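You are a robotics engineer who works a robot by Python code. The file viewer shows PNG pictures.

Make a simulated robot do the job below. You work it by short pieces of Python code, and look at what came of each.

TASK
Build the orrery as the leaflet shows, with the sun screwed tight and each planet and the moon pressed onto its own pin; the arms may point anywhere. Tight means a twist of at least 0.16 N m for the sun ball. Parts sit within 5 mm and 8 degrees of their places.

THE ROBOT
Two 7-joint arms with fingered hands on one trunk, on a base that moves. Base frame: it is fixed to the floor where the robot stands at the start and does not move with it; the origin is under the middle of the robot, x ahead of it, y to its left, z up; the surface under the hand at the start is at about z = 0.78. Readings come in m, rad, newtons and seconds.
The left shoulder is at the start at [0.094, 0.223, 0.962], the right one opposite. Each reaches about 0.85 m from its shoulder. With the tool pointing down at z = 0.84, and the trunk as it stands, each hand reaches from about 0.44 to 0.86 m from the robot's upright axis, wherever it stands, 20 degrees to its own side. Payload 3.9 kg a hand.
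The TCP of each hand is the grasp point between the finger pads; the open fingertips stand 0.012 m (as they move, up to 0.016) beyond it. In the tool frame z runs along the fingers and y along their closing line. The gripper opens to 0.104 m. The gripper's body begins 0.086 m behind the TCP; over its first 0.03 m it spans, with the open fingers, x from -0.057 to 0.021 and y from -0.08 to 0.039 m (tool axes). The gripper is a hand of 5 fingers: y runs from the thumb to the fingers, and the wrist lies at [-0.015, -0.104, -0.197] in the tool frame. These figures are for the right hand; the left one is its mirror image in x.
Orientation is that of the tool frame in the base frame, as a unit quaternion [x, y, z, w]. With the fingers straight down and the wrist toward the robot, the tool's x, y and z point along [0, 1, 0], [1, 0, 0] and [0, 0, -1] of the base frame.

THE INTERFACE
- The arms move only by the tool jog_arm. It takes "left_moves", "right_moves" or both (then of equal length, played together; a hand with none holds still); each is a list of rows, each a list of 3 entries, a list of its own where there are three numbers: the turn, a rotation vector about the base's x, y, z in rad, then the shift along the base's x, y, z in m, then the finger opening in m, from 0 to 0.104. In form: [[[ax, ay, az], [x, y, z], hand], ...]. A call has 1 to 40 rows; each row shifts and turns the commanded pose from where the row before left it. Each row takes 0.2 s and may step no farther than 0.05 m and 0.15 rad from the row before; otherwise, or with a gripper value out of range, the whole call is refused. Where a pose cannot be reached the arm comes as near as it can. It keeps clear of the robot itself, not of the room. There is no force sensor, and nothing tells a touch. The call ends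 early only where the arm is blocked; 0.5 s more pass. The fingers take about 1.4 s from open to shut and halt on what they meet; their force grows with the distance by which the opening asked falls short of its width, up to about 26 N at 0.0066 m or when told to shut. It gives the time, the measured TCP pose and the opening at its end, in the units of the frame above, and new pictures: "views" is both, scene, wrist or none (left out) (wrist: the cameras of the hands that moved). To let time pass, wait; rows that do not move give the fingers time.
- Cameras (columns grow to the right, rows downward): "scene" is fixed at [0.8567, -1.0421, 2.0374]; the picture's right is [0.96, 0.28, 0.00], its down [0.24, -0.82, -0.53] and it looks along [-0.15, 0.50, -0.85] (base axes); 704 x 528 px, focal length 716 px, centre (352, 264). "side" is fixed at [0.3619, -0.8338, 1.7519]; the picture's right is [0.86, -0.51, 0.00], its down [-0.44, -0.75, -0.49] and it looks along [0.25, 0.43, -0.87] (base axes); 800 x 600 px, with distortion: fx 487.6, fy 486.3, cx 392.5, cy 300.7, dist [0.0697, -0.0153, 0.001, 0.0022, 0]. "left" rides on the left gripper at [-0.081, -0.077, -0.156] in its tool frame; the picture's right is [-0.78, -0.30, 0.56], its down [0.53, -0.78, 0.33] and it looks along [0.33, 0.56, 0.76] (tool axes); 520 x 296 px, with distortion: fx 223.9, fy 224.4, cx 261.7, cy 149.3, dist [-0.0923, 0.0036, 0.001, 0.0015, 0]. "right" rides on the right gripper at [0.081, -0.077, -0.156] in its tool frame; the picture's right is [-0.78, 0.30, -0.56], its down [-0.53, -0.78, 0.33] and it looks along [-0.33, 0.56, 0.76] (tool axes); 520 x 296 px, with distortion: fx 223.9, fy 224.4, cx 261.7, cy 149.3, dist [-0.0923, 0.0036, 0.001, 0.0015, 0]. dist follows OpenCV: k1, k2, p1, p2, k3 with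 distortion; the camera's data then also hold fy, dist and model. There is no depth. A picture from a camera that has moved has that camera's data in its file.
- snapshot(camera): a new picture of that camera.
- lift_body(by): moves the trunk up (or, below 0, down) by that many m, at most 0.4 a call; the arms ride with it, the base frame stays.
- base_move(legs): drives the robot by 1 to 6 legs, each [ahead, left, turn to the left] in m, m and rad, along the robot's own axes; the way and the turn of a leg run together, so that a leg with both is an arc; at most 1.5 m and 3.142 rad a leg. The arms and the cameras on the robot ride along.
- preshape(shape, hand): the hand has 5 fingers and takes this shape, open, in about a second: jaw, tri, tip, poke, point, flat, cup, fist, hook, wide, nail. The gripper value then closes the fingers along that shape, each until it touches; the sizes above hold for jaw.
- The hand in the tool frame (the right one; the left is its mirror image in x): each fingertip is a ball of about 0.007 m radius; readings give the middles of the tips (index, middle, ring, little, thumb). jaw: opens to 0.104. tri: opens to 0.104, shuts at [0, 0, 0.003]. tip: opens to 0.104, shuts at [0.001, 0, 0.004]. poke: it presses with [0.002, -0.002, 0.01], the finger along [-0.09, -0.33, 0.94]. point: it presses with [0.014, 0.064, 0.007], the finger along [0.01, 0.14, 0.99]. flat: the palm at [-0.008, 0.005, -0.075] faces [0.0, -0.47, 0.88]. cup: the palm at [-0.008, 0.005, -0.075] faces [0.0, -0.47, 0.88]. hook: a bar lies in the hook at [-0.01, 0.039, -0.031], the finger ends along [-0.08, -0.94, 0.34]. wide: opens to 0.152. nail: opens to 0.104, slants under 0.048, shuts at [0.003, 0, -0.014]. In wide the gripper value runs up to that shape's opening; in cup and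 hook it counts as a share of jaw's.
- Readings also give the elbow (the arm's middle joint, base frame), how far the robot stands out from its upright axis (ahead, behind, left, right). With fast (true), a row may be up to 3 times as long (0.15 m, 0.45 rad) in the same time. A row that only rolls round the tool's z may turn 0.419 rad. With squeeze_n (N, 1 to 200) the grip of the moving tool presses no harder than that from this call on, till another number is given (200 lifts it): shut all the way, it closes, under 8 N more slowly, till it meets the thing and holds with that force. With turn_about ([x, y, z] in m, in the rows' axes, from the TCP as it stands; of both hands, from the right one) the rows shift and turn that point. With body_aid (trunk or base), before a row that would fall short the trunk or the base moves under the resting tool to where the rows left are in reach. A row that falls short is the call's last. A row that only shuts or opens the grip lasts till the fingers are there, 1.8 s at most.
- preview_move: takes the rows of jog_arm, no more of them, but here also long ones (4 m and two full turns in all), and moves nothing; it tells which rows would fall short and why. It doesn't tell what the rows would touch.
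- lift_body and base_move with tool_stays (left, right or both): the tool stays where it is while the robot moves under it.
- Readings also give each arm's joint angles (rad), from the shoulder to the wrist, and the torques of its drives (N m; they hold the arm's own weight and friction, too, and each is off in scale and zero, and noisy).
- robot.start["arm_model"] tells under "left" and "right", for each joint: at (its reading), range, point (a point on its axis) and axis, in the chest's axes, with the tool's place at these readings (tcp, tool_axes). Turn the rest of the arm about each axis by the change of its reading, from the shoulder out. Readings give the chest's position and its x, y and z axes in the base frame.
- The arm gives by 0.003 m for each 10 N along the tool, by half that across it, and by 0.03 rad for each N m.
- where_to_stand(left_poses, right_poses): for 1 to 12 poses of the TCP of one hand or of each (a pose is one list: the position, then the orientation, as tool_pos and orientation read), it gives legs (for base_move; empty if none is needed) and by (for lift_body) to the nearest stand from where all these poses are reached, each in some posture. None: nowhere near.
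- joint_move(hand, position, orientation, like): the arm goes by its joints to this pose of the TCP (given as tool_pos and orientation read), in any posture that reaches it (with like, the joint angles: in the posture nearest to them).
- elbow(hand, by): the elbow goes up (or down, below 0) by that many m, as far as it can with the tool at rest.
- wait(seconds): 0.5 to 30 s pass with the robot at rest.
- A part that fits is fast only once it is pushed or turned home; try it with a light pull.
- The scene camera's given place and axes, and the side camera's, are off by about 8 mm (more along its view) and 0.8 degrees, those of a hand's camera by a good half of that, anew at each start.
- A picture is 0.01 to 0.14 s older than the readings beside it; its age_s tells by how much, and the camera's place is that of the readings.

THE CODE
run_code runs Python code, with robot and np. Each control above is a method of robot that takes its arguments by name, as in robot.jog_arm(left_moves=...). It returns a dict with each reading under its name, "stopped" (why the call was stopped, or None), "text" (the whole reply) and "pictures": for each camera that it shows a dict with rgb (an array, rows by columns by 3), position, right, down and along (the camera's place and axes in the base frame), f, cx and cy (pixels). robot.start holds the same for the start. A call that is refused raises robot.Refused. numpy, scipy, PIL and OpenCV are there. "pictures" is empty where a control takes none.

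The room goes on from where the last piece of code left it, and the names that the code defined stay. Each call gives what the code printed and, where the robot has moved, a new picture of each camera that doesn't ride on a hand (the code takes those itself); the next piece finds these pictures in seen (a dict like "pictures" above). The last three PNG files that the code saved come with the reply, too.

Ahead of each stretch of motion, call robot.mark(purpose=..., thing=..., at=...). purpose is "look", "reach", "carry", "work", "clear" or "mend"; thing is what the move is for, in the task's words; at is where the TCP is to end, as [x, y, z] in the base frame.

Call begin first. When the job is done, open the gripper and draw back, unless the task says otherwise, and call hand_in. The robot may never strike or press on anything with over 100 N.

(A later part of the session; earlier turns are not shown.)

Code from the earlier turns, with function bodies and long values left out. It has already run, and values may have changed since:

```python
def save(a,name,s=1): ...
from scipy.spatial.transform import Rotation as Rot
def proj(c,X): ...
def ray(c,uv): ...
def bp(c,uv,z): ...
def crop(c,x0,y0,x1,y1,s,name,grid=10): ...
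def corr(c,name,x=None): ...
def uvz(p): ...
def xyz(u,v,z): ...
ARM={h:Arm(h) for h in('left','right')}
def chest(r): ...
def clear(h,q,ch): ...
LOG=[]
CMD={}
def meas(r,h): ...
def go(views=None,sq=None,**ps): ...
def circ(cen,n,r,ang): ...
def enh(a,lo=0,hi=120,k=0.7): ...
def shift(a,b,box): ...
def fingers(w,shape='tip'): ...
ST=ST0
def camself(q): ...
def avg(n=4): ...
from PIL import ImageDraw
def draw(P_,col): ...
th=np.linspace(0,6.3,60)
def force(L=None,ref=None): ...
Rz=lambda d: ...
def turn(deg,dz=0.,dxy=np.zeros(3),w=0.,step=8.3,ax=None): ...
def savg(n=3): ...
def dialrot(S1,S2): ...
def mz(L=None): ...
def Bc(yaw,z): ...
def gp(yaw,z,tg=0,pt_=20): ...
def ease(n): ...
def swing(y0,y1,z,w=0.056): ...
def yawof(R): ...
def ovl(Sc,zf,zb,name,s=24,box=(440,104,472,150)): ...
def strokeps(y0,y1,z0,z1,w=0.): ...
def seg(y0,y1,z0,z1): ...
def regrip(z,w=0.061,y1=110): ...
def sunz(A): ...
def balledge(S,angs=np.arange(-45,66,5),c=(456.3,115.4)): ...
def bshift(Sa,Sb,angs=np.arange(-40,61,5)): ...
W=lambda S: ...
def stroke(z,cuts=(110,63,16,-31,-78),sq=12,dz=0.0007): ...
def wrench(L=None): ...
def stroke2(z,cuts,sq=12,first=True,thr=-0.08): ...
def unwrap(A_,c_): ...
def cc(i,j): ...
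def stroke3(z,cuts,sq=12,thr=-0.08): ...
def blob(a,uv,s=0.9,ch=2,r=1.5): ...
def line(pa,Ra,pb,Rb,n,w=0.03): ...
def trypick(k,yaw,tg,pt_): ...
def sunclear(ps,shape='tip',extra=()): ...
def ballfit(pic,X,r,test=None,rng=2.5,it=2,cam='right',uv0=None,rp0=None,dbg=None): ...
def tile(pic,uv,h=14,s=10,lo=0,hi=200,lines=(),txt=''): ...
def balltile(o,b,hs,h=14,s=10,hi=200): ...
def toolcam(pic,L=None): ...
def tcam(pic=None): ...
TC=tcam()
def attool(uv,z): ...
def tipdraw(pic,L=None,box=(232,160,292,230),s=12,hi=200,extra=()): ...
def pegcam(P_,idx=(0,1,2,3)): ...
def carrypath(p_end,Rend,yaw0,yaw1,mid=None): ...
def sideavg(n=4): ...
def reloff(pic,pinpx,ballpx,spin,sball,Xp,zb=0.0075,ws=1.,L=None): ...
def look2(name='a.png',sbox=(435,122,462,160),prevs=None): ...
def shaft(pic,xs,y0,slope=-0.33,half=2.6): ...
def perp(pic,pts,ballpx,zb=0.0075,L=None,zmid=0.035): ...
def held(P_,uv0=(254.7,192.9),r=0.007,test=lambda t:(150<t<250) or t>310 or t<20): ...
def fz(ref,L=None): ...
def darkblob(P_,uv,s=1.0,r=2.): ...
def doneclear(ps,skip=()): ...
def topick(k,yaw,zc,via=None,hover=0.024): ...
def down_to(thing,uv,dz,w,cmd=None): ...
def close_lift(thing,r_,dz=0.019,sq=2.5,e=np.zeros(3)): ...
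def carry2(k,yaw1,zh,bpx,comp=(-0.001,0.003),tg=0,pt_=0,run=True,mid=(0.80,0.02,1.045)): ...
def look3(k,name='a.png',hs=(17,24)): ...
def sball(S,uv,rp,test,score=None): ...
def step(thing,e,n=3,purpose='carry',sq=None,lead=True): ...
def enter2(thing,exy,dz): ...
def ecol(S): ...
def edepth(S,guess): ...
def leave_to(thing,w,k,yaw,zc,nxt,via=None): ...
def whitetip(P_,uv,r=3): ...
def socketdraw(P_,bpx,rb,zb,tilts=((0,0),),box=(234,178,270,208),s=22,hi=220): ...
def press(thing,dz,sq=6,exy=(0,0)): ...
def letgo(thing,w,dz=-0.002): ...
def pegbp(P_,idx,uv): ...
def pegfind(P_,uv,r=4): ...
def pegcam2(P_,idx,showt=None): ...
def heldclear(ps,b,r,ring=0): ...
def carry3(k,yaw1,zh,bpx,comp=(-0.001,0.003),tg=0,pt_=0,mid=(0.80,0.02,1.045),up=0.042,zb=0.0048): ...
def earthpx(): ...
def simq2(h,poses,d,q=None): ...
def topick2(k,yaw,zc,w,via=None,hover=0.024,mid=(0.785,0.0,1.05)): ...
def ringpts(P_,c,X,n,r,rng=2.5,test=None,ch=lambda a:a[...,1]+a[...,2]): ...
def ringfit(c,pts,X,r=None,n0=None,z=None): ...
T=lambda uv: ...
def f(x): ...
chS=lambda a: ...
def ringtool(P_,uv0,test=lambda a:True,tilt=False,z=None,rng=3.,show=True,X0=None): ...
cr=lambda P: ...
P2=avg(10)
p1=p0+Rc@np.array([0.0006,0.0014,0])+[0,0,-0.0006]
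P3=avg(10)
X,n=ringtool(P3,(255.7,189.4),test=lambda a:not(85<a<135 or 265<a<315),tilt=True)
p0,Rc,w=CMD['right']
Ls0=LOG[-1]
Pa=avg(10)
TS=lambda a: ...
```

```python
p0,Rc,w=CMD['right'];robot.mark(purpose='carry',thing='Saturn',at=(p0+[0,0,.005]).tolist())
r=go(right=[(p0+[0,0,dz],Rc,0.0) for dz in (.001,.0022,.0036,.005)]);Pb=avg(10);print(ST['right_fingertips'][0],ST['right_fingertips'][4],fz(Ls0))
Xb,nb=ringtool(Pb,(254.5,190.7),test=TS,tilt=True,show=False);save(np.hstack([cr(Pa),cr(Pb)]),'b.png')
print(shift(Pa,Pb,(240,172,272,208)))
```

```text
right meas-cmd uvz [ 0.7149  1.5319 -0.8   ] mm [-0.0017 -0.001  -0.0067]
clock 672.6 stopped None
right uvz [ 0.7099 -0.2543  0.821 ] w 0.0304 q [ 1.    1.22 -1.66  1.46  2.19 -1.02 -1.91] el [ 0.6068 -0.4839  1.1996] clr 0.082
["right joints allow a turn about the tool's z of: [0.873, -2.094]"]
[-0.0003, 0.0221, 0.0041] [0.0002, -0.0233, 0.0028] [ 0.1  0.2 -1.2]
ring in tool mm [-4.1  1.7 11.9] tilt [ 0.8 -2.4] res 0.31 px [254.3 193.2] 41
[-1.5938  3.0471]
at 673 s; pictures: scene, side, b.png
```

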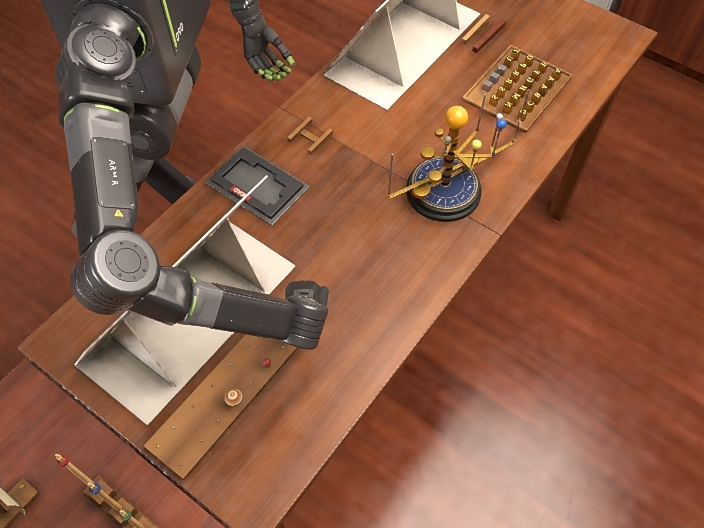

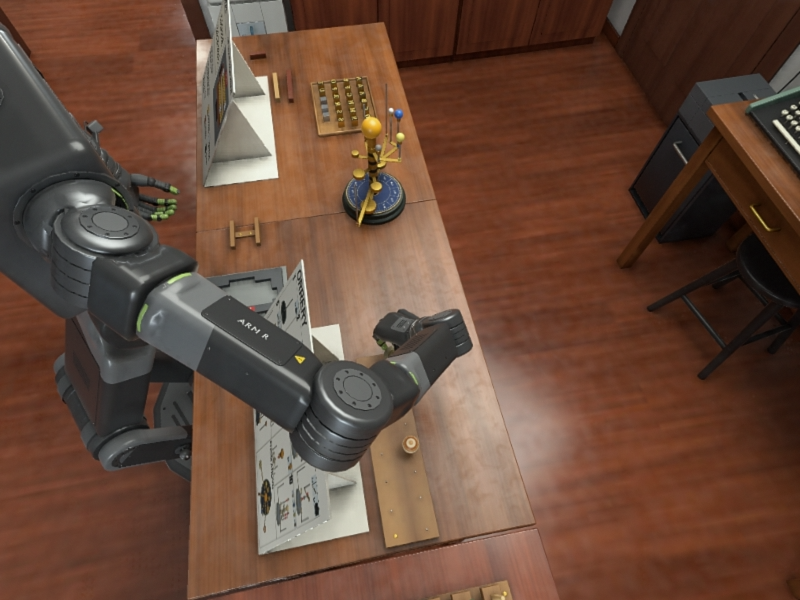

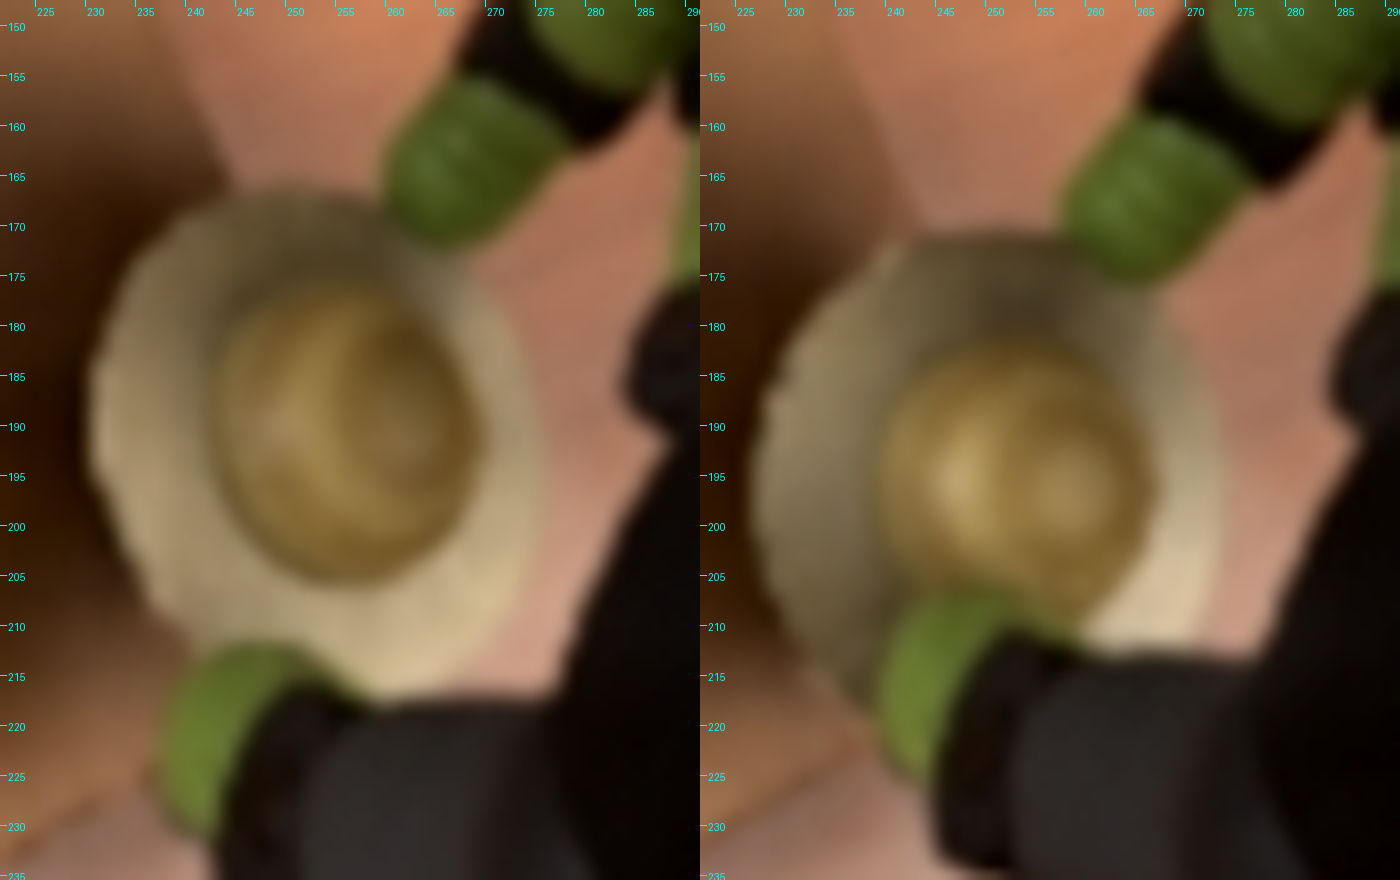

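```python
p0,Rc,w=CMD['right'];robot.mark(purpose='mend',thing='Saturn',at=p0.tolist())
r=go(right=[(p0,Rc,0.040),(p0,Rc,0.054)],sq=3);P4=avg(10);print(ST['right_fingertips'][0],ST['right_fingertips'][4],corr(P4,'right')['position'][2],pegcam2(P4,[0,1,2]))
X,n=ringtool(P4,(251,192.5),test=TS,tilt=True,X0=attool(np.array([251,192.5]),0.0098));print(attool(proj(TC,X)[0],0.0098)*1000)
```

```text
right meas-cmd uvz [ 0.7149  1.5319 -0.9   ] mm [-0.0045 -0.0003 -0.0067]
clock 674.4 stopped None
right uvz [ 0.7099 -0.2543  0.8209] w 0.0516 q [ 1.    1.22 -1.66  1.46  2.19 -1.02 -1.91] el [ 0.6068 -0.4839  1.1996] clr 0.081
["right joints allow a turn about the tool's z of: [0.873, -2.094]"]
[-0.0005, 0.0345, 0.0035] [0.0009, -0.0332, 0.0027] 0.9725992161755211 (array([ 0.7007, -0.362 ,  0.976 ]), array([ 1.3, -0.8,  3.4]), array([-0.1,  0.1,  0.3, -0.1, -0.1, -0. ]))
ring in tool mm [ 1.9 -2.1  6.5] tilt [ 0.7 -2.6] res 0.56 px [250.7 192.7] 40
[ 0.3464 -0.6307  9.8   ]
at 675 s; pictures: scene, side, a.png
```

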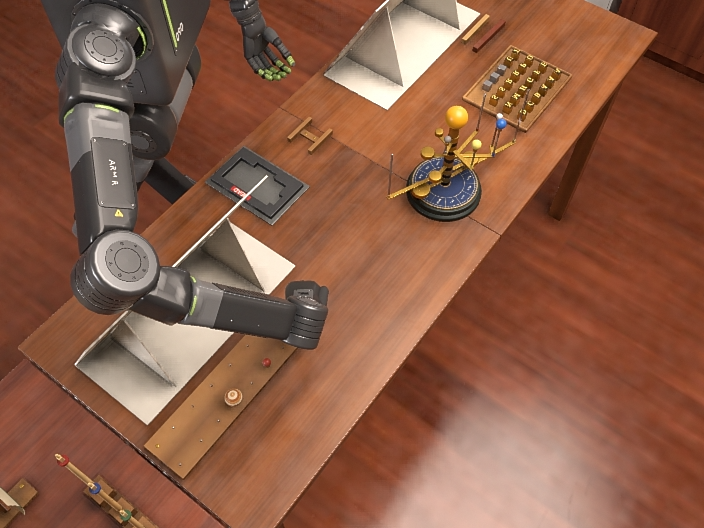

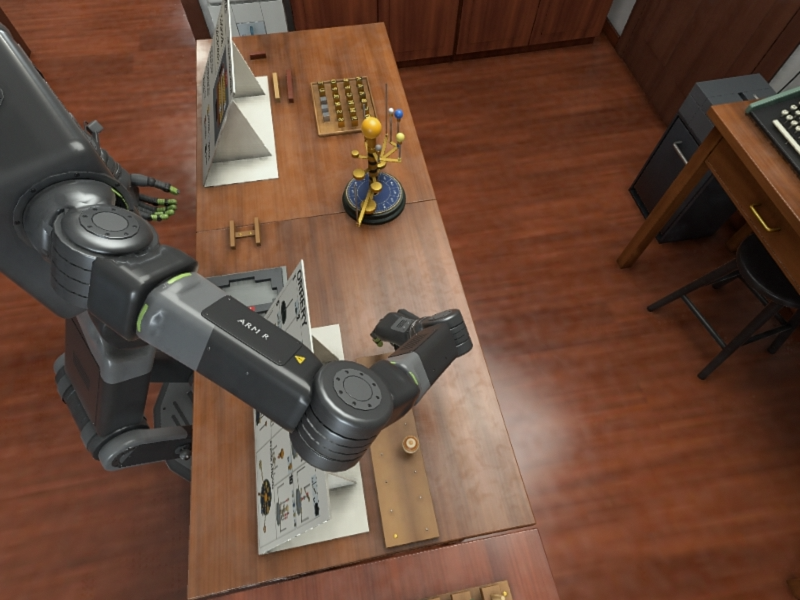

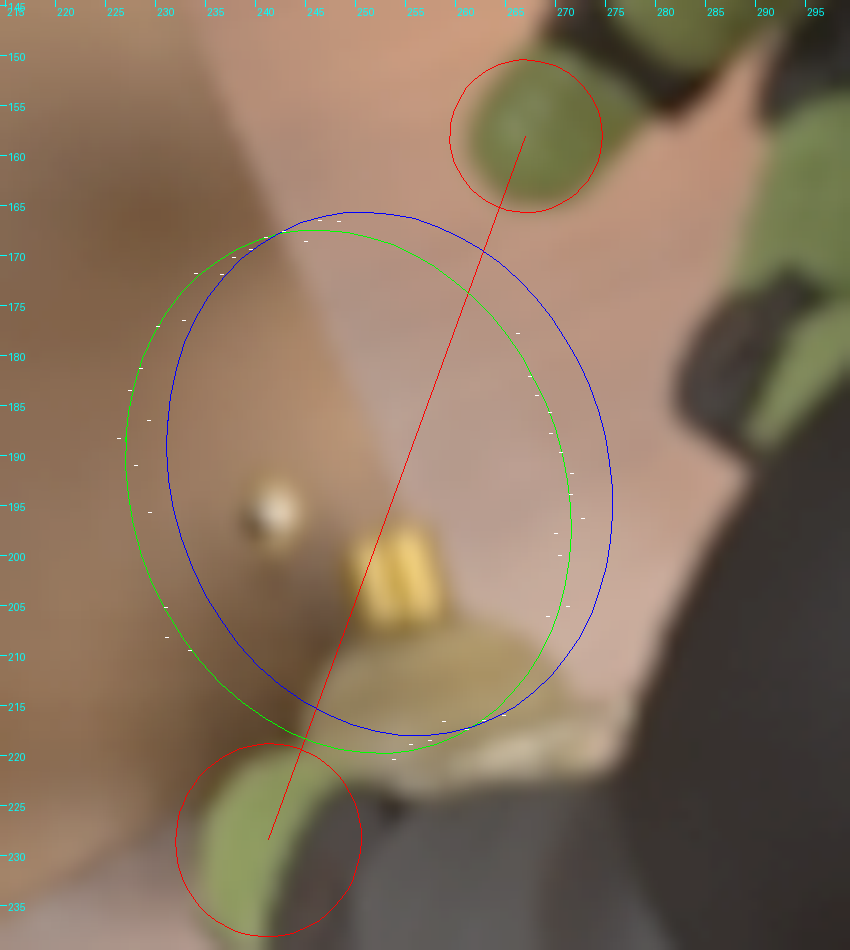

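```python
P5=avg(10);Sd=sideavg(12);S_=savg(8)
save(np.array(crop(enh(P5['rgb'].astype(float),0,210,0.8),205,150,325,285,7,None,grid=10)),'a.png')
save(np.hstack([np.array(crop(enh(Sd,0,200),365,320,425,385,12,None,grid=10)),np.array(crop(enh(S_,0,200),275,295,335,360,12,None,grid=10))]),'b.png')
save(np.array(crop(enh(P4['rgb'].astype(float),0,210,0.8),205,150,325,285,7,None,grid=10)),'c.png')
```

```text
at 675 s; pictures: a.png, b.png, c.png
```

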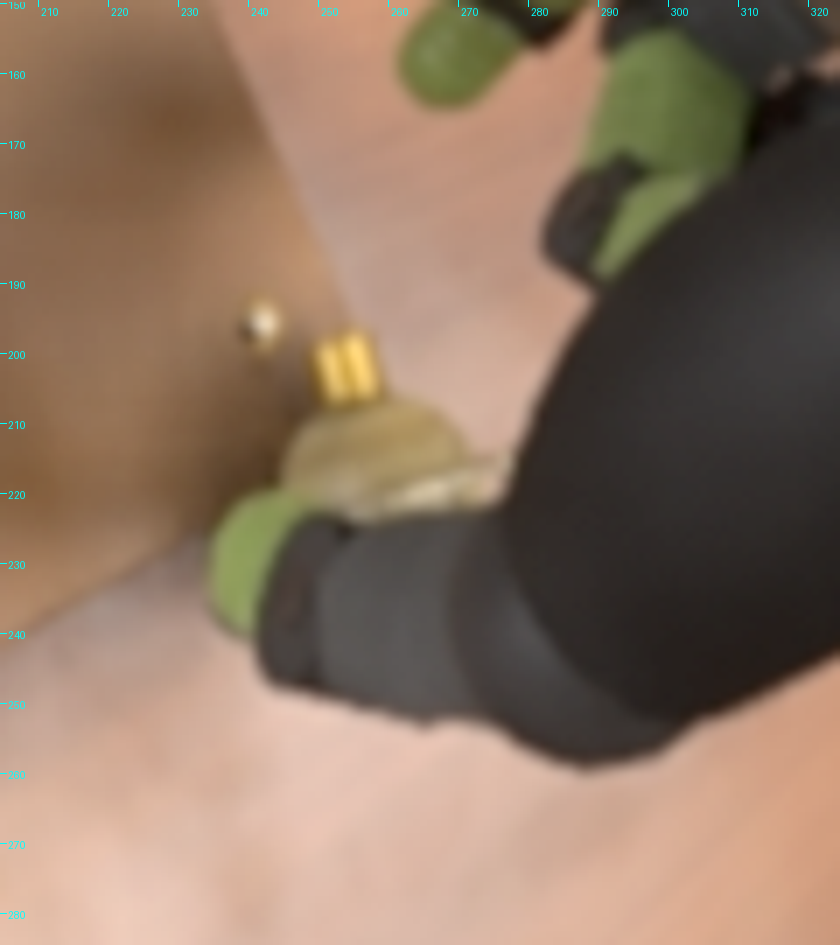

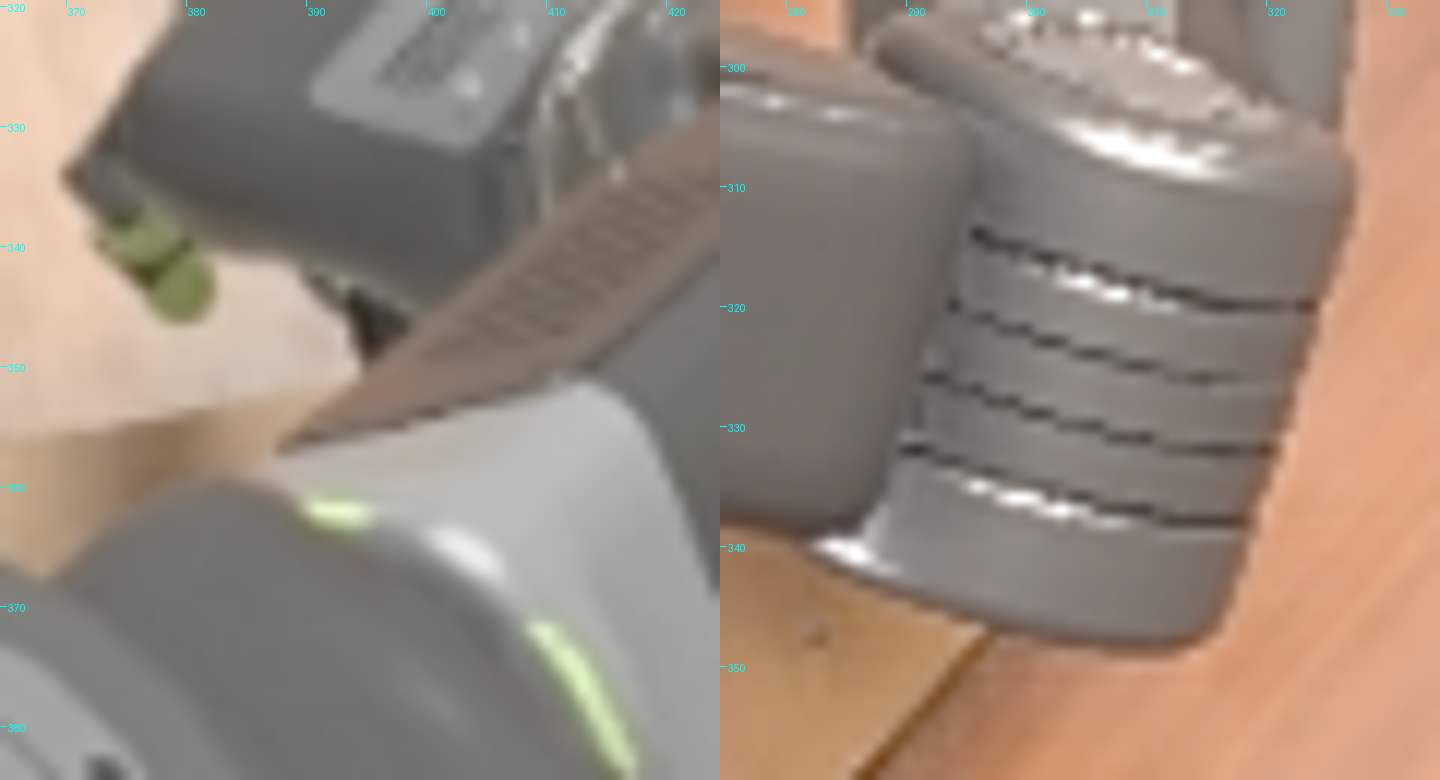

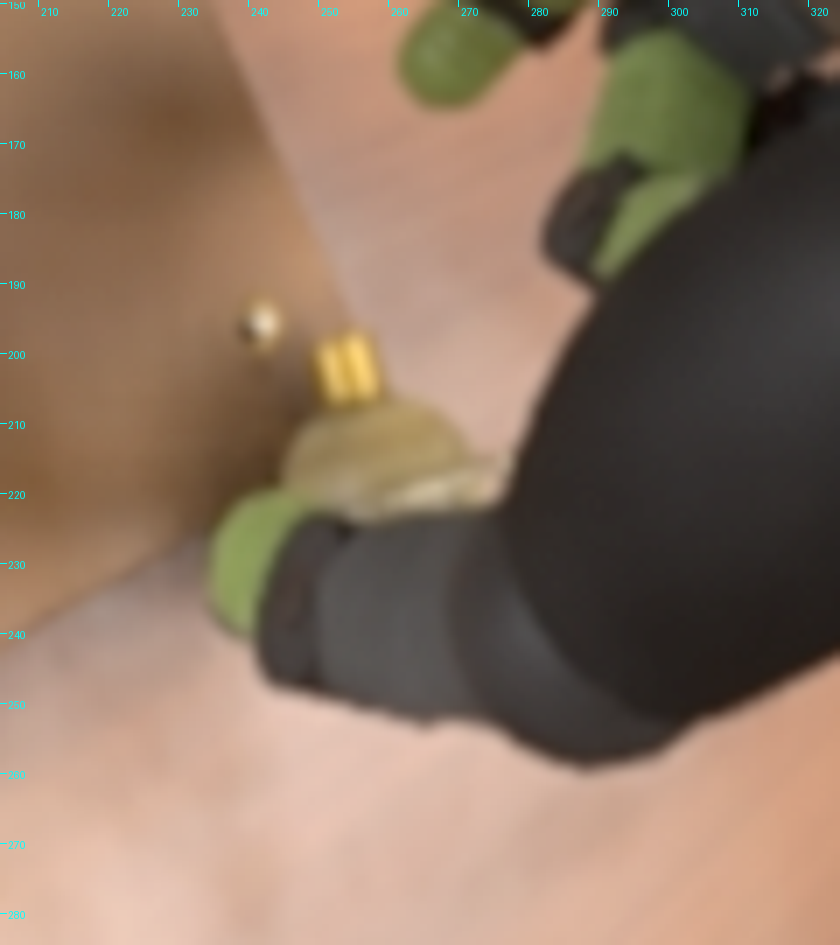

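```python
P5=avg(20);c=corr(P5,'right');p,R=meas(ST,'right')
off=pegcam2(P5,[0,1,2]);print(off)
c2=dict(c);c2['position']=c['position']+xyz(0.0015,-0.0005,0.0012)
print('peg',uvz(bp(c2,blob(P5['rgb'],(242,195.7)),0.797)))
for zt in (0.791,):
    print('edge1',[uvz(bp(c2,np.array(x,float),zt)).round(4) for x in ((235.5,150),(246,175),(255,197))],'edge2',[uvz(bp(c2,np.array(x,float),zt)).round(4) for x in ((205,243),(220,235),(232,227.5))])
im=crop(enh(P5['rgb'].astype(float),20,220,0.9),232,188,284,234,20,'a.png',grid=2)
o=ballfit(P5,bp(c,np.array([259.,221.]),0.805),0.013,test=lambda t:195<t<245 or 275<t<335,uv0=(258.6,220.5),rng=2.5)
print(o['uv'],o['al']*224,o['n'],0.013/np.sin(o['al']),uvz(c2['position']+o['d']*0.013/np.sin(o['al'])))
print('thumb',uvz(p+R@np.array(ST['right_fingertips'][4])),'index',uvz(p+R@np.array(ST['right_fingertips'][0])))
```

```text
(array([ 0.7006, -0.362 ,  0.976 ]), array([ 1.3, -0.8,  3.4]), array([-0.1,  0.2,  0.4, -0.1, -0.1, -0. ]))
peg [ 0.7108 -0.2564  0.797 ]
edge1 [array([ 0.6681, -0.2392,  0.791 ]), array([ 0.6948, -0.2398,  0.791 ]), array([ 0.7176, -0.2407,  0.791 ])] edge2 [array([ 0.7315, -0.3022,  0.791 ]), array([ 0.732, -0.288,  0.791]), array([ 0.7316, -0.2754,  0.791 ])]
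[258.9494 220.7839] 14.190967078294983 16 0.20533828334170767 [ 0.7366 -0.2546  0.8023]
thumb [ 0.7304 -0.2805  0.8183] index [ 0.6883 -0.2274  0.8173]
at 675 s; pictures: a.png
```

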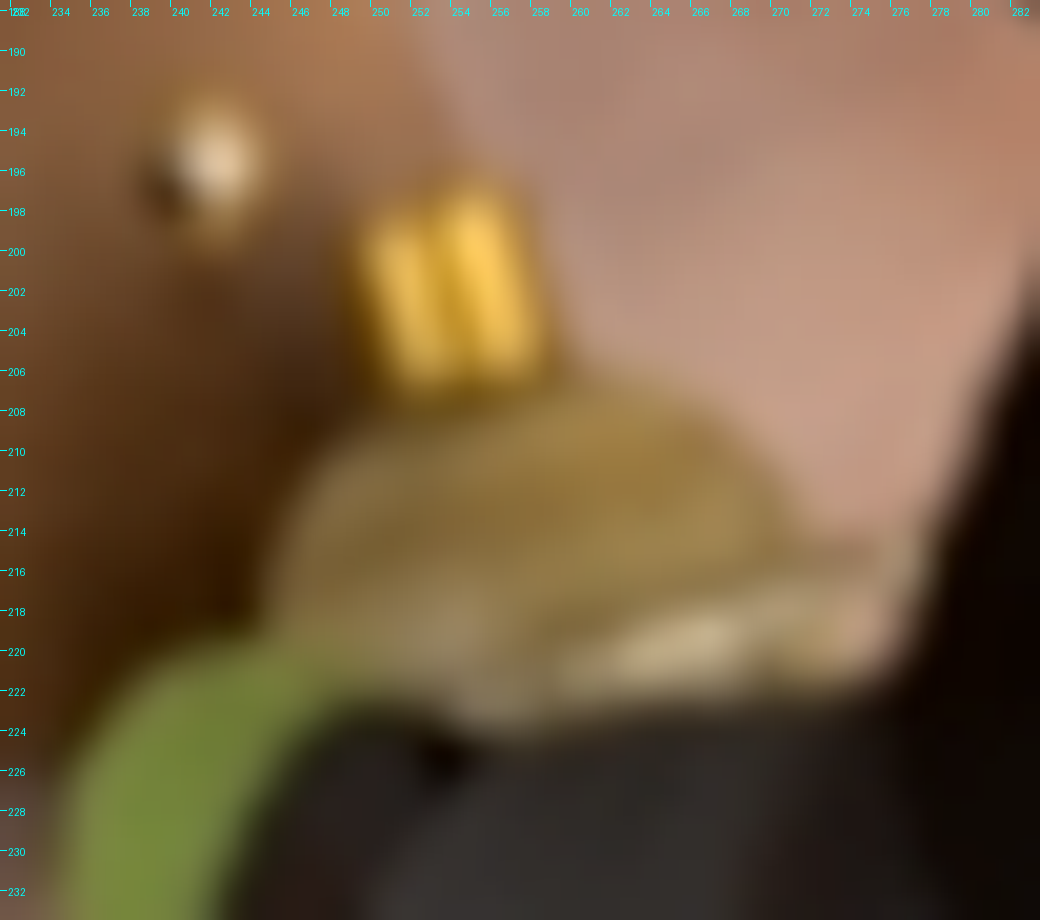

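```python
d0=np.array(ray(c2,np.array([258.9,220.8]))).ravel();d0/=np.linalg.norm(d0);d1=np.array(ray(c2,np.array([253.0,198.3]))).ravel();d1/=np.linalg.norm(d1)
s=d1-d0*(d1@d0);s/=np.linalg.norm(s);print('axis',uvz(s),'ray',uvz(d0),np.arccos(d0@d1)*0.2053)
CS=c2['position']+d0*0.2053
def satlines(cam,C,s):
    dv=C-cam['position']
    return [(proj(cam,circ(C,s,0.0221,th)),(0,255,0)),(proj(cam,circ(C,dv/np.linalg.norm(dv),0.013,th)),(255,0,0)),(proj(cam,circ(C+s*0.0205,s,0.004,th)),(0,255,255)),(proj(cam,circ(C+s*0.0125,s,0.004,th)),(0,255,255))]
save(tipdraw(P5,LOG[-1],box=(228,188,288,242),s=16,hi=230,extra=satlines(c2,CS,s)),'a.png')
print(ARM['right'].rng)
print(uvz(ARM['right'].fk(np.array(ST['right_joint angles']),chest(ST))[2][1]))
```

```text
axis [-0.9706  0.2339 -0.0566] ray [ 0.1743  0.5212 -0.8354] 0.02024111793216048
[[-1.1519  2.9671]
 [-0.4014  2.5656]
 [-2.5656  2.5656]
 [ 0.0349  2.5133]
 [-2.8623  2.8623]
 [-2.0071  2.0071]
 [-3.002   3.002 ]]
[ 0.3647 -0.2692  1.2736]
at 675 s; pictures: a.png
```

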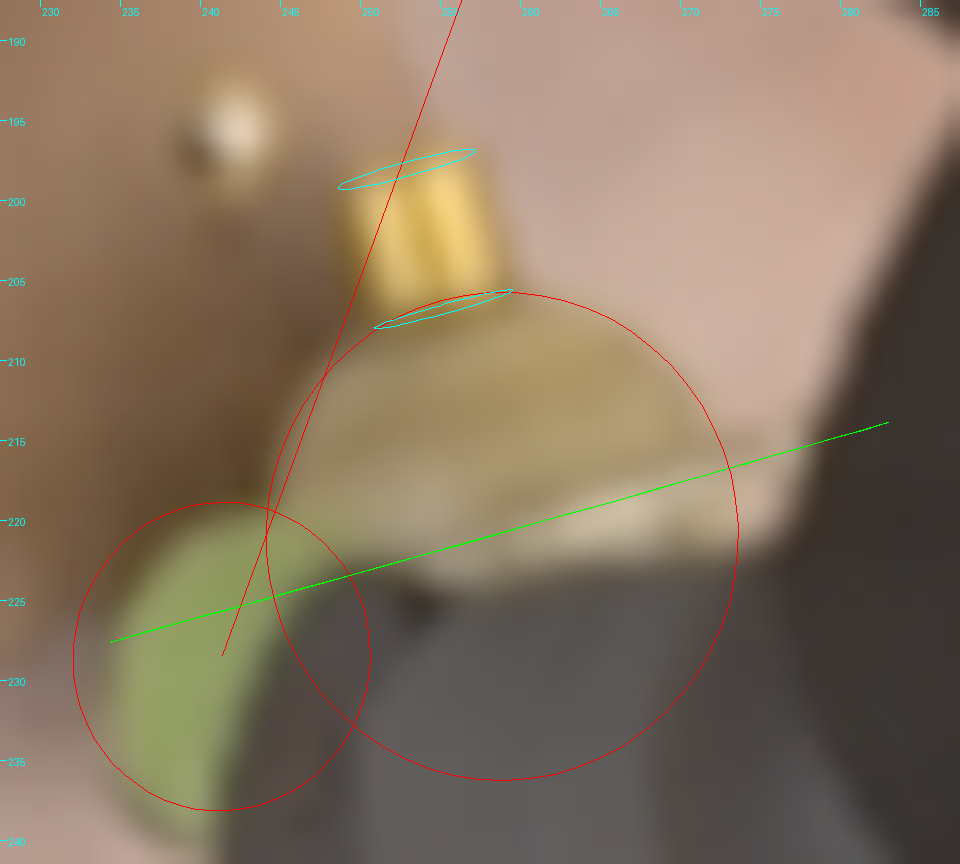

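```python
def drawmodel(P,w,box=(225,95,345,270),s=5,model=None):
    C,r_=(model or fingers)(w);ex=[]
    for c_,rr in zip(C,r_):
        dv=c_-TC['position'];ex.append((proj(TC,circ(c_,dv/np.linalg.norm(dv),rr,th)),(0,255,255)))
    im=crop(enh(P['rgb'].astype(float),0,200,0.6),*box,s,None,grid=10);d=ImageDraw.Draw(im)
    for uv,col in ex: d.line([tuple(x) for x in (uv-box[:2]+.5)*s],fill=col)
    return np.array(im)
save(np.hstack([drawmodel(Pb,0.0304,s=6),drawmodel(P5,0.053,s=6)]),'a.png')
def onx(uv,x=0.0):
    d=np.array(ray(TC,np.array(uv,float))).ravel();return (TC['position']+d*(x-TC['position'][0])/d[0])*1000
for uv in ((264,169.3),(271,162.5),(280,152.5),(291,141),(305,126)): print(onx(uv).round(1))
```

```text
[ 0.  20.9  1. ]
[ 0.  25.2 -7.5]
[  0.   32.  -17.3]
[  0.   39.1 -29.1]
[ -0.   48.1 -43.2]
at 675 s; pictures: a.png
```

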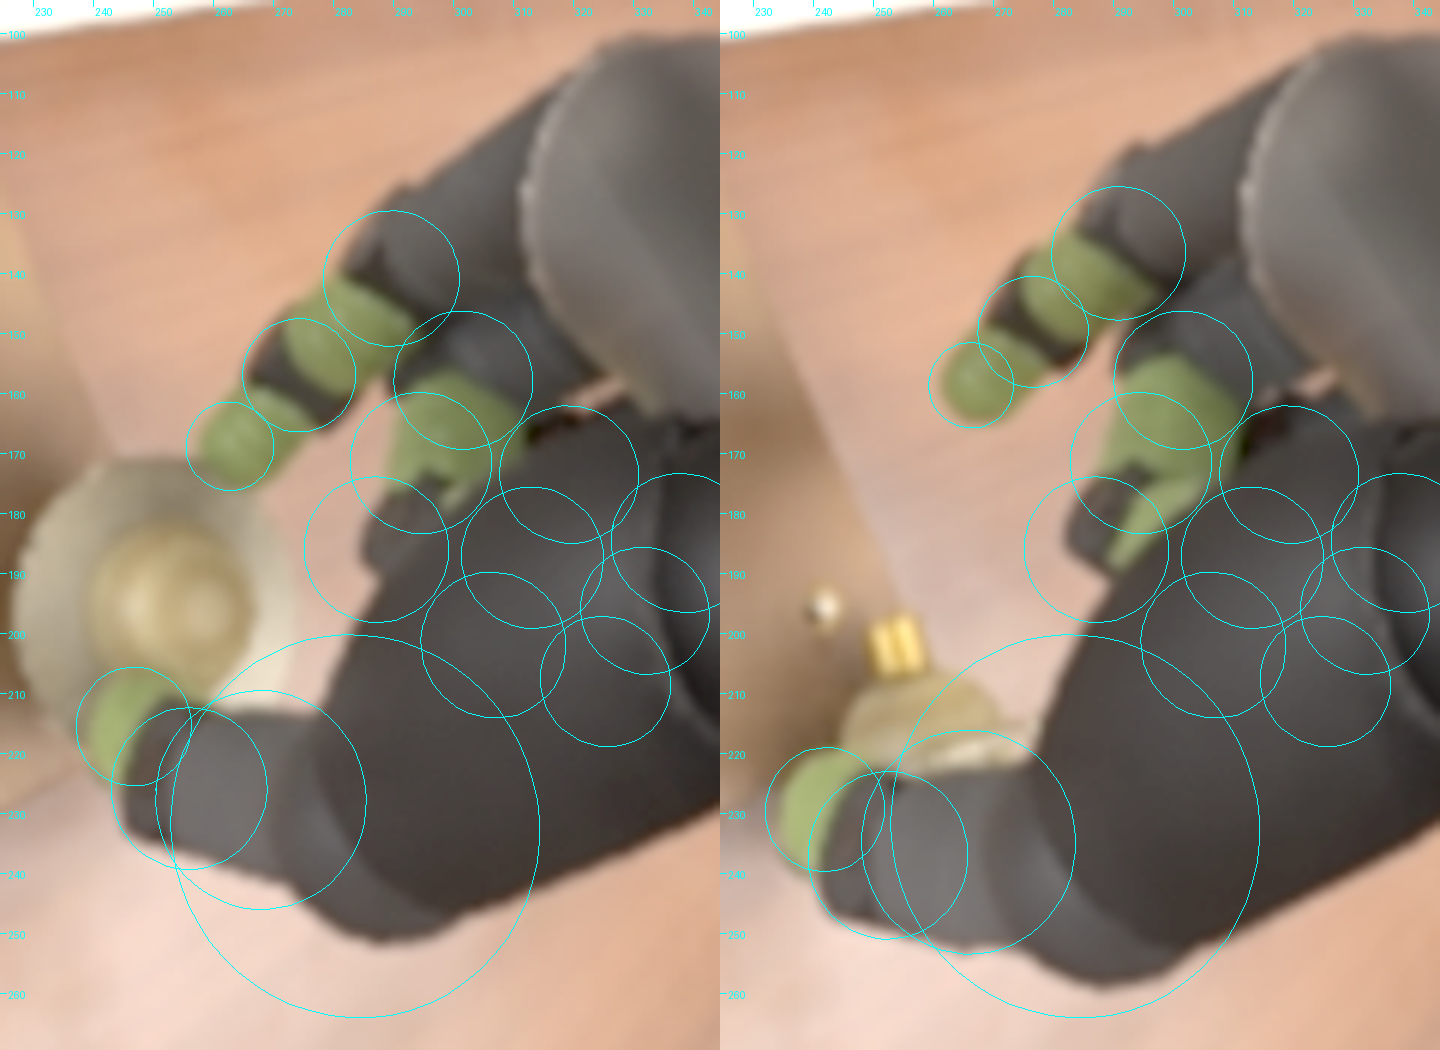

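```python
import time
def dense(w):
    C,r_=fingers(w);S=[(c_,rr) for c_,rr in zip(C,r_)]
    for a,b in ((0,1),(1,2),(3,4),(4,5),(5,6)):
        for t in (.25,.5,.75): S.append((C[a]*(1-t)+C[b]*t,r_[a]*(1-t)+r_[b]*t))
    return np.array([x[0] for x in S]),np.array([x[1] for x in S])
BODY=[((-.015,-.071,-.153),.045),((-.015,-.045,-.118),.04),((-.017,-.01,-.09),.042),((-.017,.02,-.06),.035),((.081,-.077,-.156),.028),((.04,-.077,-.156),.02),((0,-.04,-.05),.018),((-.015,-.104,-.197),.06)]
BC=np.array([b[0] for b in BODY]);BR=np.array([b[1] for b in BODY])
GS=np.array([0,0,0.003])
def satdist(C,r_,ctr,s,ball=False):
    d=C-ctr;h=d@s;rho=np.linalg.norm(d-h[:,None]*s,axis=1)
    ring=np.hypot(np.maximum(rho-.0221,0),np.maximum(np.abs(h)-.0005,0))-r_
    sock=np.hypot(np.maximum(rho-.004,0),np.maximum(np.maximum(h-.0205,.012-h),0))-r_
    o=[ring.min(),sock.min()]
    if ball: o.append((np.linalg.norm(d,axis=1)-.013-r_).min())
    return np.array(o)
stool=lambda b,f:np.array([np.sin(np.radians(b))*np.sin(np.radians(f)),np.cos(np.radians(b)),np.sin(np.radians(b))*np.cos(np.radians(f))])
Cg,rg=dense(0.022);Co,ro=dense(0.037)
fs=list(range(-120,121,20));print('    ',fs)
OKT={}
for b in (35,40,45,50,55,60,65,115,120,125,130,135,140,145):
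    row=[]
    for f in fs:
        s_t=stool(b,f);g_=satdist(Cg,rg,GS,s_t).min();a_=min(satdist(Co,ro,GS+[0,0,dz],s_t).min() for dz in np.linspace(0,.045,16));OKT[b,f]=(g_,a_);row.append('%4.1f/%4.1f'%(g_*1000,a_*1000))
    print(b,' '.join(row))
```

```text
[-120, -100, -80, -60, -40, -20, 0, 20, 40, 60, 80, 100, 120]
35 -0.2/ 3.0 -0.1/ 3.0 -0.2/ 0.6 -0.4/ 0.4 -0.5/ 2.3 -0.6/ 3.8 -0.6/ 3.7 -0.6/ 3.8 -0.5/ 3.8 -0.4/ 3.9 -0.2/ 1.5 -0.1/ 0.3 -0.6/ 1.2
40  1.2/ 4.6  1.1/ 3.5  0.7/ 0.7  0.5/ 0.5  0.8/ 2.9  0.7/ 4.8  0.7/ 4.4  0.7/ 4.8  0.8/ 5.6  0.9/ 5.2  1.0/ 1.9  0.3/ 0.3  0.8/ 1.4
45  2.4/ 5.6  2.3/ 4.0  0.7/ 0.7  0.6/ 0.6  2.0/ 3.6  1.5/ 3.4  1.2/ 3.1  1.8/ 3.4  2.0/ 4.6  2.1/ 6.3  2.2/ 2.4  0.3/ 0.3  1.5/ 1.5
50  2.8/ 4.0  3.4/ 4.5  0.7/ 0.7  0.7/ 0.7  0.7/ 3.1 -0.3/ 2.1 -0.6/ 1.8 -0.0/ 2.1  1.4/ 3.1  3.1/ 5.1  2.9/ 2.9  0.3/ 0.3  1.6/ 1.6
55  1.0/ 2.6  2.3/ 4.9  0.7/ 0.7  0.9/ 0.9 -0.9/ 1.9 -1.9/ 1.0 -2.1/ 0.7 -1.6/ 1.0 -0.3/ 1.9  1.8/ 3.6  2.3/ 3.4  0.3/ 0.3  1.0/ 1.7
60 -0.7/ 1.2  1.0/ 3.6  0.7/ 0.7 -0.8/ 1.0 -2.4/ 0.6 -3.1/-0.1 -3.2/-0.3 -2.9/-0.1 -1.9/ 0.6  0.1/ 2.2  1.0/ 3.9  0.4/ 0.4 -0.7/ 1.2
65 -2.4/-0.1 -0.4/ 1.9 -0.4/ 0.7 -2.2/ 0.8 -3.8/-0.3 -4.7/-1.0 -5.0/-1.2 -4.4/-1.0 -3.2/-0.3 -1.4/ 0.8 -0.4/ 2.8 -0.4/ 0.4 -2.4/-0.1
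115 -1.4/ 0.8 -0.4/ 2.8 -0.4/ 0.4 -2.4/-0.1 -4.0/-1.4 -4.7/-2.1 -4.8/-2.2 -4.7/-2.1 -4.0/-1.4 -2.4/-0.1 -0.4/ 1.9 -0.4/ 0.7 -2.2/ 0.8
120  0.1/ 2.2  1.0/ 3.9  0.4/ 0.4 -0.7/ 1.2 -2.6/-0.4 -3.6/-1.1 -3.9/-1.2 -3.6/-1.1 -2.6/-0.4 -0.7/ 1.2  1.0/ 3.6  0.7/ 0.7 -0.8/ 1.0
125  1.8/ 3.6  2.3/ 3.4  0.3/ 0.3  1.0/ 1.7 -0.8/ 0.9 -2.0/-0.1 -2.4/-0.4 -2.0/-0.1 -0.8/ 0.9  1.0/ 2.6  2.3/ 4.9  0.7/ 0.7  0.9/ 0.9
130  2.3/ 5.1  2.3/ 2.9  0.3/ 0.3  1.6/ 1.6  1.0/ 2.1 -0.2/ 1.1 -0.6/ 0.8 -0.2/ 1.1  1.0/ 2.1  2.3/ 4.0  2.3/ 4.5  0.7/ 0.7  0.7/ 0.7
135  1.2/ 5.2  1.2/ 2.4  0.3/ 0.3  1.2/ 1.5  1.2/ 3.5  1.2/ 2.4  1.2/ 2.0  1.2/ 2.4  1.2/ 3.5  1.2/ 5.6  1.2/ 4.0  0.7/ 0.7  0.6/ 0.6
140  0.1/ 3.6  0.1/ 1.9  0.1/ 0.3  0.1/ 1.4  0.1/ 4.8  0.1/ 3.8  0.1/ 3.5  0.1/ 3.8  0.1/ 4.9  0.1/ 4.9  0.1/ 3.5  0.1/ 0.7  0.1/ 0.5
145 -1.2/ 2.0 -1.2/ 1.5 -1.2/ 0.3 -1.2/ 1.2 -1.2/ 3.1 -1.2/ 3.1 -1.2/ 3.1 -1.2/ 3.1 -1.2/ 3.1 -1.2/ 3.1 -1.2/ 3.0 -1.2/ 0.6 -1.2/ 0.4
at 675 s; pictures: none, as the robot has not moved
```

```python
SW=s.copy();ZT=0.782
def align(st,sw,psi):
    a=np.cross(st,sw);R0=Rot.from_rotvec(a/np.linalg.norm(a)*np.arctan2(np.linalg.norm(a),st@sw)).as_matrix() if np.linalg.norm(a)>1e-9 else np.eye(3)
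    return Rot.from_rotvec(sw*np.radians(psi)).as_matrix()@R0
def envpick(p,R,w):
    C,r_=dense(w);C=np.vstack([C,BC]);r_=np.r_[r_,BR];q=uvz(p+C@R.T)
    dt=q[:,2]-ZT-r_
    dtr=np.sqrt(np.maximum(np.maximum(0.632-q[:,0],q[:,0]-0.7316),0)**2+np.maximum(np.maximum(-0.6-q[:,1],q[:,1]+0.240),0)**2+np.maximum(q[:,2]-0.791,0)**2)-r_
    dp=min((np.linalg.norm(q-x,axis=1)-r_-rr).min() for x,rr in (((.7108,-.2564,.796),.0015),((.7096,-.3062,.796),.0015),((.7096,-.351,.8043),.0078),((.7097,-.4416,.812),.0155)))
    return min(dt.min(),dtr.min(),dp)
A=ARM['right'];ch0=chest(ST);qn=np.array(ST['right_joint angles']);pn,Rn,_=CMD['right']
def track(p0,R0,p1,R1,q,ch,n=None):
    n=n or max(2,int(Rot.from_matrix(R1@R0.T).magnitude()/0.3+np.linalg.norm(p1-p0)/0.12)+1);em=0;Q=[]
    for p,R,_ in line(p0,R0,p1,R1,n):
        q,e=A.ik(p,R,ch,q,n=25);em=max(em,e);Q.append(q)
    return np.array(Q),em
jm=lambda Q:np.minimum(Q-A.rng[:,0],A.rng[:,1]-Q).min()
CAND=[(45,-40),(45,-20),(45,20),(45,40),(48,60),(50,80),(50,-100),(47,-120),(133,-40),(133,40),(130,-120),(130,-100),(131,60),(130,80),(0.01,0),(179.99,0)]
t0=time.time();PK=[]
for b,f in CAND:
    st=stool(b,f);gs=GS+([0,0,.0195] if b<1 or b>179 else [0,0,0])
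    for psi in range(0,360,12):
        R=align(st,SW,psi);p=CS-R@gs
        if R[2,2]>-0.3: continue
        ec=envpick(p,R,0.037 if 1<b<179 else 0.012)
        if ec<0.003: continue
        if Rot.from_matrix(R@Rn.T).magnitude()>2.6: continue
        Q,em=track(pn+[0,0,.05],Rn,p-R[:,2]*0.05,R,qn,ch0);q,e=A.ik(p,R,ch0,Q[-1])
        if max(em,e)>0.002: continue
        PK.append((b,f,psi,R,p,q));print(b,f,psi,'z',uvz(R[:,2]).round(2),'yaw',round(yawof(R)),'ec',round(ec,3),'cl',round(clear('right',q,ch0),3),'cam',round(camself(q),3),'jm',round(jm(q),2),q.round(2))
print(time.time()-t0)
```

```text
48 60 192 z [-0.27  0.24 -0.93] yaw 124 ec 0.004 cl 0.051 cam 0.083 jm 0.25 [ 0.88  0.95 -1.58  0.78  2.61 -1.49 -2.25]
48 60 204 z [-0.32  0.05 -0.95] yaw 121 ec 0.007 cl 0.063 cam 0.073 jm 0.39 [ 0.94  0.94 -1.62  0.85  2.47 -1.43 -2.01]
48 60 216 z [-0.36 -0.14 -0.92] yaw 119 ec 0.008 cl 0.071 cam 0.064 jm 0.52 [ 1.    0.9  -1.67  0.86  2.34 -1.43 -1.79]
48 60 228 z [-0.41 -0.31 -0.86] yaw 118 ec 0.005 cl 0.071 cam 0.056 jm 0.54 [ 1.05  0.82 -1.72  0.81  2.24 -1.47 -1.6 ]
50 80 168 z [-0.01  0.31 -0.95] yaw 120 ec 0.006 cl 0.054 cam 0.102 jm 0.15 [ 0.8   1.17 -1.56  1.16  2.71 -1.09 -2.37]
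50 80 180 z [-0.05  0.12 -0.99] yaw 117 ec 0.01 cl 0.069 cam 0.097 jm 0.39 [ 0.9   1.17 -1.61  1.24  2.47 -1.02 -2.05]
50 80 192 z [-0.1  -0.09 -0.99] yaw 116 ec 0.006 cl 0.082 cam 0.091 jm 0.62 [ 1.    1.12 -1.66  1.28  2.24 -1.03 -1.74]
50 80 204 z [-0.15 -0.28 -0.95] yaw 117 ec 0.003 cl 0.093 cam 0.085 jm 0.79 [ 1.08  1.05 -1.72  1.26  2.07 -1.11 -1.48]
50 -100 192 z [ 0.13 -0.25 -0.96] yaw -144 ec 0.005 cl 0.082 cam 0.097 jm 0.34 [ 1.17  0.73 -1.89  1.28  1.53 -1.66 -2.57]
50 -100 204 z [ 0.08 -0.44 -0.89] yaw -146 ec 0.008 cl 0.073 cam 0.094 jm 0.2 [ 1.15  0.57 -1.96  1.06  1.57 -1.81 -2.58]
50 -100 216 z [ 0.03 -0.62 -0.79] yaw -149 ec 0.004 cl 0.058 cam 0.096 jm 0.13 [ 1.15  0.35 -2.22  0.76  1.76 -1.87 -2.65]
47 -120 204 z [ 0.3  -0.51 -0.81] yaw -147 ec 0.005 cl 0.068 cam 0.078 jm 0.27 [ 1.17  0.58 -2.02  1.22  1.46 -1.74 -2.26]
47 -120 216 z [ 0.26 -0.66 -0.7 ] yaw -148 ec 0.008 cl 0.056 cam 0.078 jm 0.14 [ 1.12  0.41 -2.08  0.96  1.51 -1.87 -2.32]
47 -120 228 z [ 0.22 -0.8  -0.56] yaw -151 ec 0.004 cl 0.025 cam 0.088 jm 0.02 [ 1.08  0.14 -2.54  0.56  1.87 -1.89 -2.5 ]
133 40 36 z [-0.4   0.56 -0.72] yaw 33 ec 0.005 cl -0.011 cam 0.107 jm 0.15 [ 0.09  1.2  -0.78  1.31  2.71 -0.65 -0.92]
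133 40 48 z [-0.43  0.41 -0.8 ] yaw 32 ec 0.008 cl 0.046 cam 0.108 jm 0.06 [ 0.85  1.32 -1.72  1.45  2.8  -0.41 -0.79]
133 40 60 z [-0.47  0.25 -0.85] yaw 29 ec 0.005 cl 0.065 cam 0.108 jm 0.67 [ 1.08  1.3  -1.9   1.54  2.08 -0.39 -0.03]
131 60 48 z [-0.26  0.29 -0.92] yaw 35 ec 0.005 cl 0.035 cam 0.108 jm 0.24 [ 0.83  1.37 -1.7   1.61  2.63 -0.18 -0.85]
131 60 60 z [-0.31  0.1  -0.95] yaw 33 ec 0.008 cl 0.056 cam 0.108 jm 0.65 [ 1.1   1.34 -1.91  1.69  1.4  -0.3   0.41]
131 60 72 z [-0.35 -0.08 -0.93] yaw 30 ec 0.004 cl 0.068 cam 0.108 jm 0.69 [ 1.13  1.27 -1.87  1.71  1.16 -0.59  0.67]
130 80 120 z [-0.1  -0.08 -0.99] yaw 35 ec 0.007 cl 0.031 cam 0.108 jm 0.66 [ 0.94  1.34 -1.76  1.85  0.53 -0.49  1.04]
130 80 132 z [-0.15 -0.27 -0.95] yaw 33 ec 0.006 cl 0.045 cam 0.108 jm 0.66 [ 1.02  1.25 -1.77  1.85  0.67 -0.78  0.91]
0.01 0 144 z [ 0.18  0.54 -0.83] yaw 166 ec 0.016 cl 0.046 cam 0.108 jm 0.03 [ 0.57  1.21 -1.13  1.28  2.24 -1.26 -2.98]
0.01 0 156 z [ 0.14  0.36 -0.92] yaw 166 ec 0.017 cl 0.082 cam 0.108 jm 0.25 [ 0.96  1.2  -1.6   1.34  2.22 -1.2  -2.75]
0.01 0 168 z [ 0.1   0.16 -0.98] yaw 166 ec 0.019 cl 0.092 cam 0.101 jm 0.52 [ 1.05  1.12 -1.64  1.34  2.06 -1.28 -2.48]
0.01 0 180 z [ 0.05 -0.04 -1.  ] yaw 166 ec 0.02 cl 0.097 cam 0.091 jm 0.62 [ 1.11  1.02 -1.68  1.29  1.96 -1.39 -2.27]
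0.01 0 192 z [-0.   -0.24 -0.97] yaw 166 ec 0.021 cl 0.093 cam 0.078 jm 0.5 [ 1.14  0.89 -1.74  1.19  1.9  -1.51 -2.11]
0.01 0 204 z [-0.05 -0.43 -0.9 ] yaw 166 ec 0.021 cl 0.086 cam 0.065 jm 0.37 [ 1.16  0.74 -1.79  1.03  1.88 -1.64 -2.01]
0.01 0 216 z [-0.1  -0.61 -0.79] yaw 166 ec 0.019 cl 0.072 cam 0.055 jm 0.24 [ 1.14  0.56 -1.86  0.78  1.87 -1.77 -1.97]
0.01 0 228 z [-0.14 -0.75 -0.65] yaw 166 ec 0.016 cl 0.035 cam 0.059 jm 0.09 [ 1.07  0.25 -2.15  0.26  2.03 -1.91 -2.11]
179.99 0 144 z [ 0.2   0.64 -0.74] yaw -14 ec 0.014 cl -0.045 cam 0.108 jm 0.07 [-0.67  0.92 -0.01  1.85  2.79  0.27 -0.94]
179.99 0 156 z [ 0.16  0.48 -0.86] yaw -14 ec 0.016 cl -0.043 cam 0.108 jm 0.04 [-0.49  1.22 -0.37  1.97  2.82  0.62 -0.78]
179.99 0 180 z [ 0.08  0.09 -0.99] yaw -14 ec 0.019 cl -0.013 cam 0.108 jm 0.46 [ 0.89  1.28 -1.78  2.05  0.1  -1.14  2.2 ]
179.99 0 192 z [ 0.03 -0.11 -0.99] yaw -14 ec 0.02 cl -0.002 cam 0.108 jm 0.49 [ 0.85  1.16 -1.66  2.02  0.25 -1.38  1.98]
179.99 0 204 z [-0.02 -0.31 -0.95] yaw -14 ec 0.021 cl 0.008 cam 0.108 jm 0.41 [ 0.85  1.03 -1.6   1.94  0.33 -1.6   1.82]
179.99 0 216 z [-0.07 -0.5  -0.86] yaw -14 ec 0.02 cl 0.015 cam 0.108 jm 0.22 [ 0.84  0.89 -1.57  1.81  0.37 -1.79  1.68]
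179.99 0 228 z [-0.12 -0.66 -0.74] yaw -14 ec 0.018 cl 0.038 cam 0.108 jm 0.18 [ 1.12  0.71 -1.98  1.65  0.63 -1.82  1.76]
1.1726069450378418
at 675 s; pictures: none, as the robot has not moved
```

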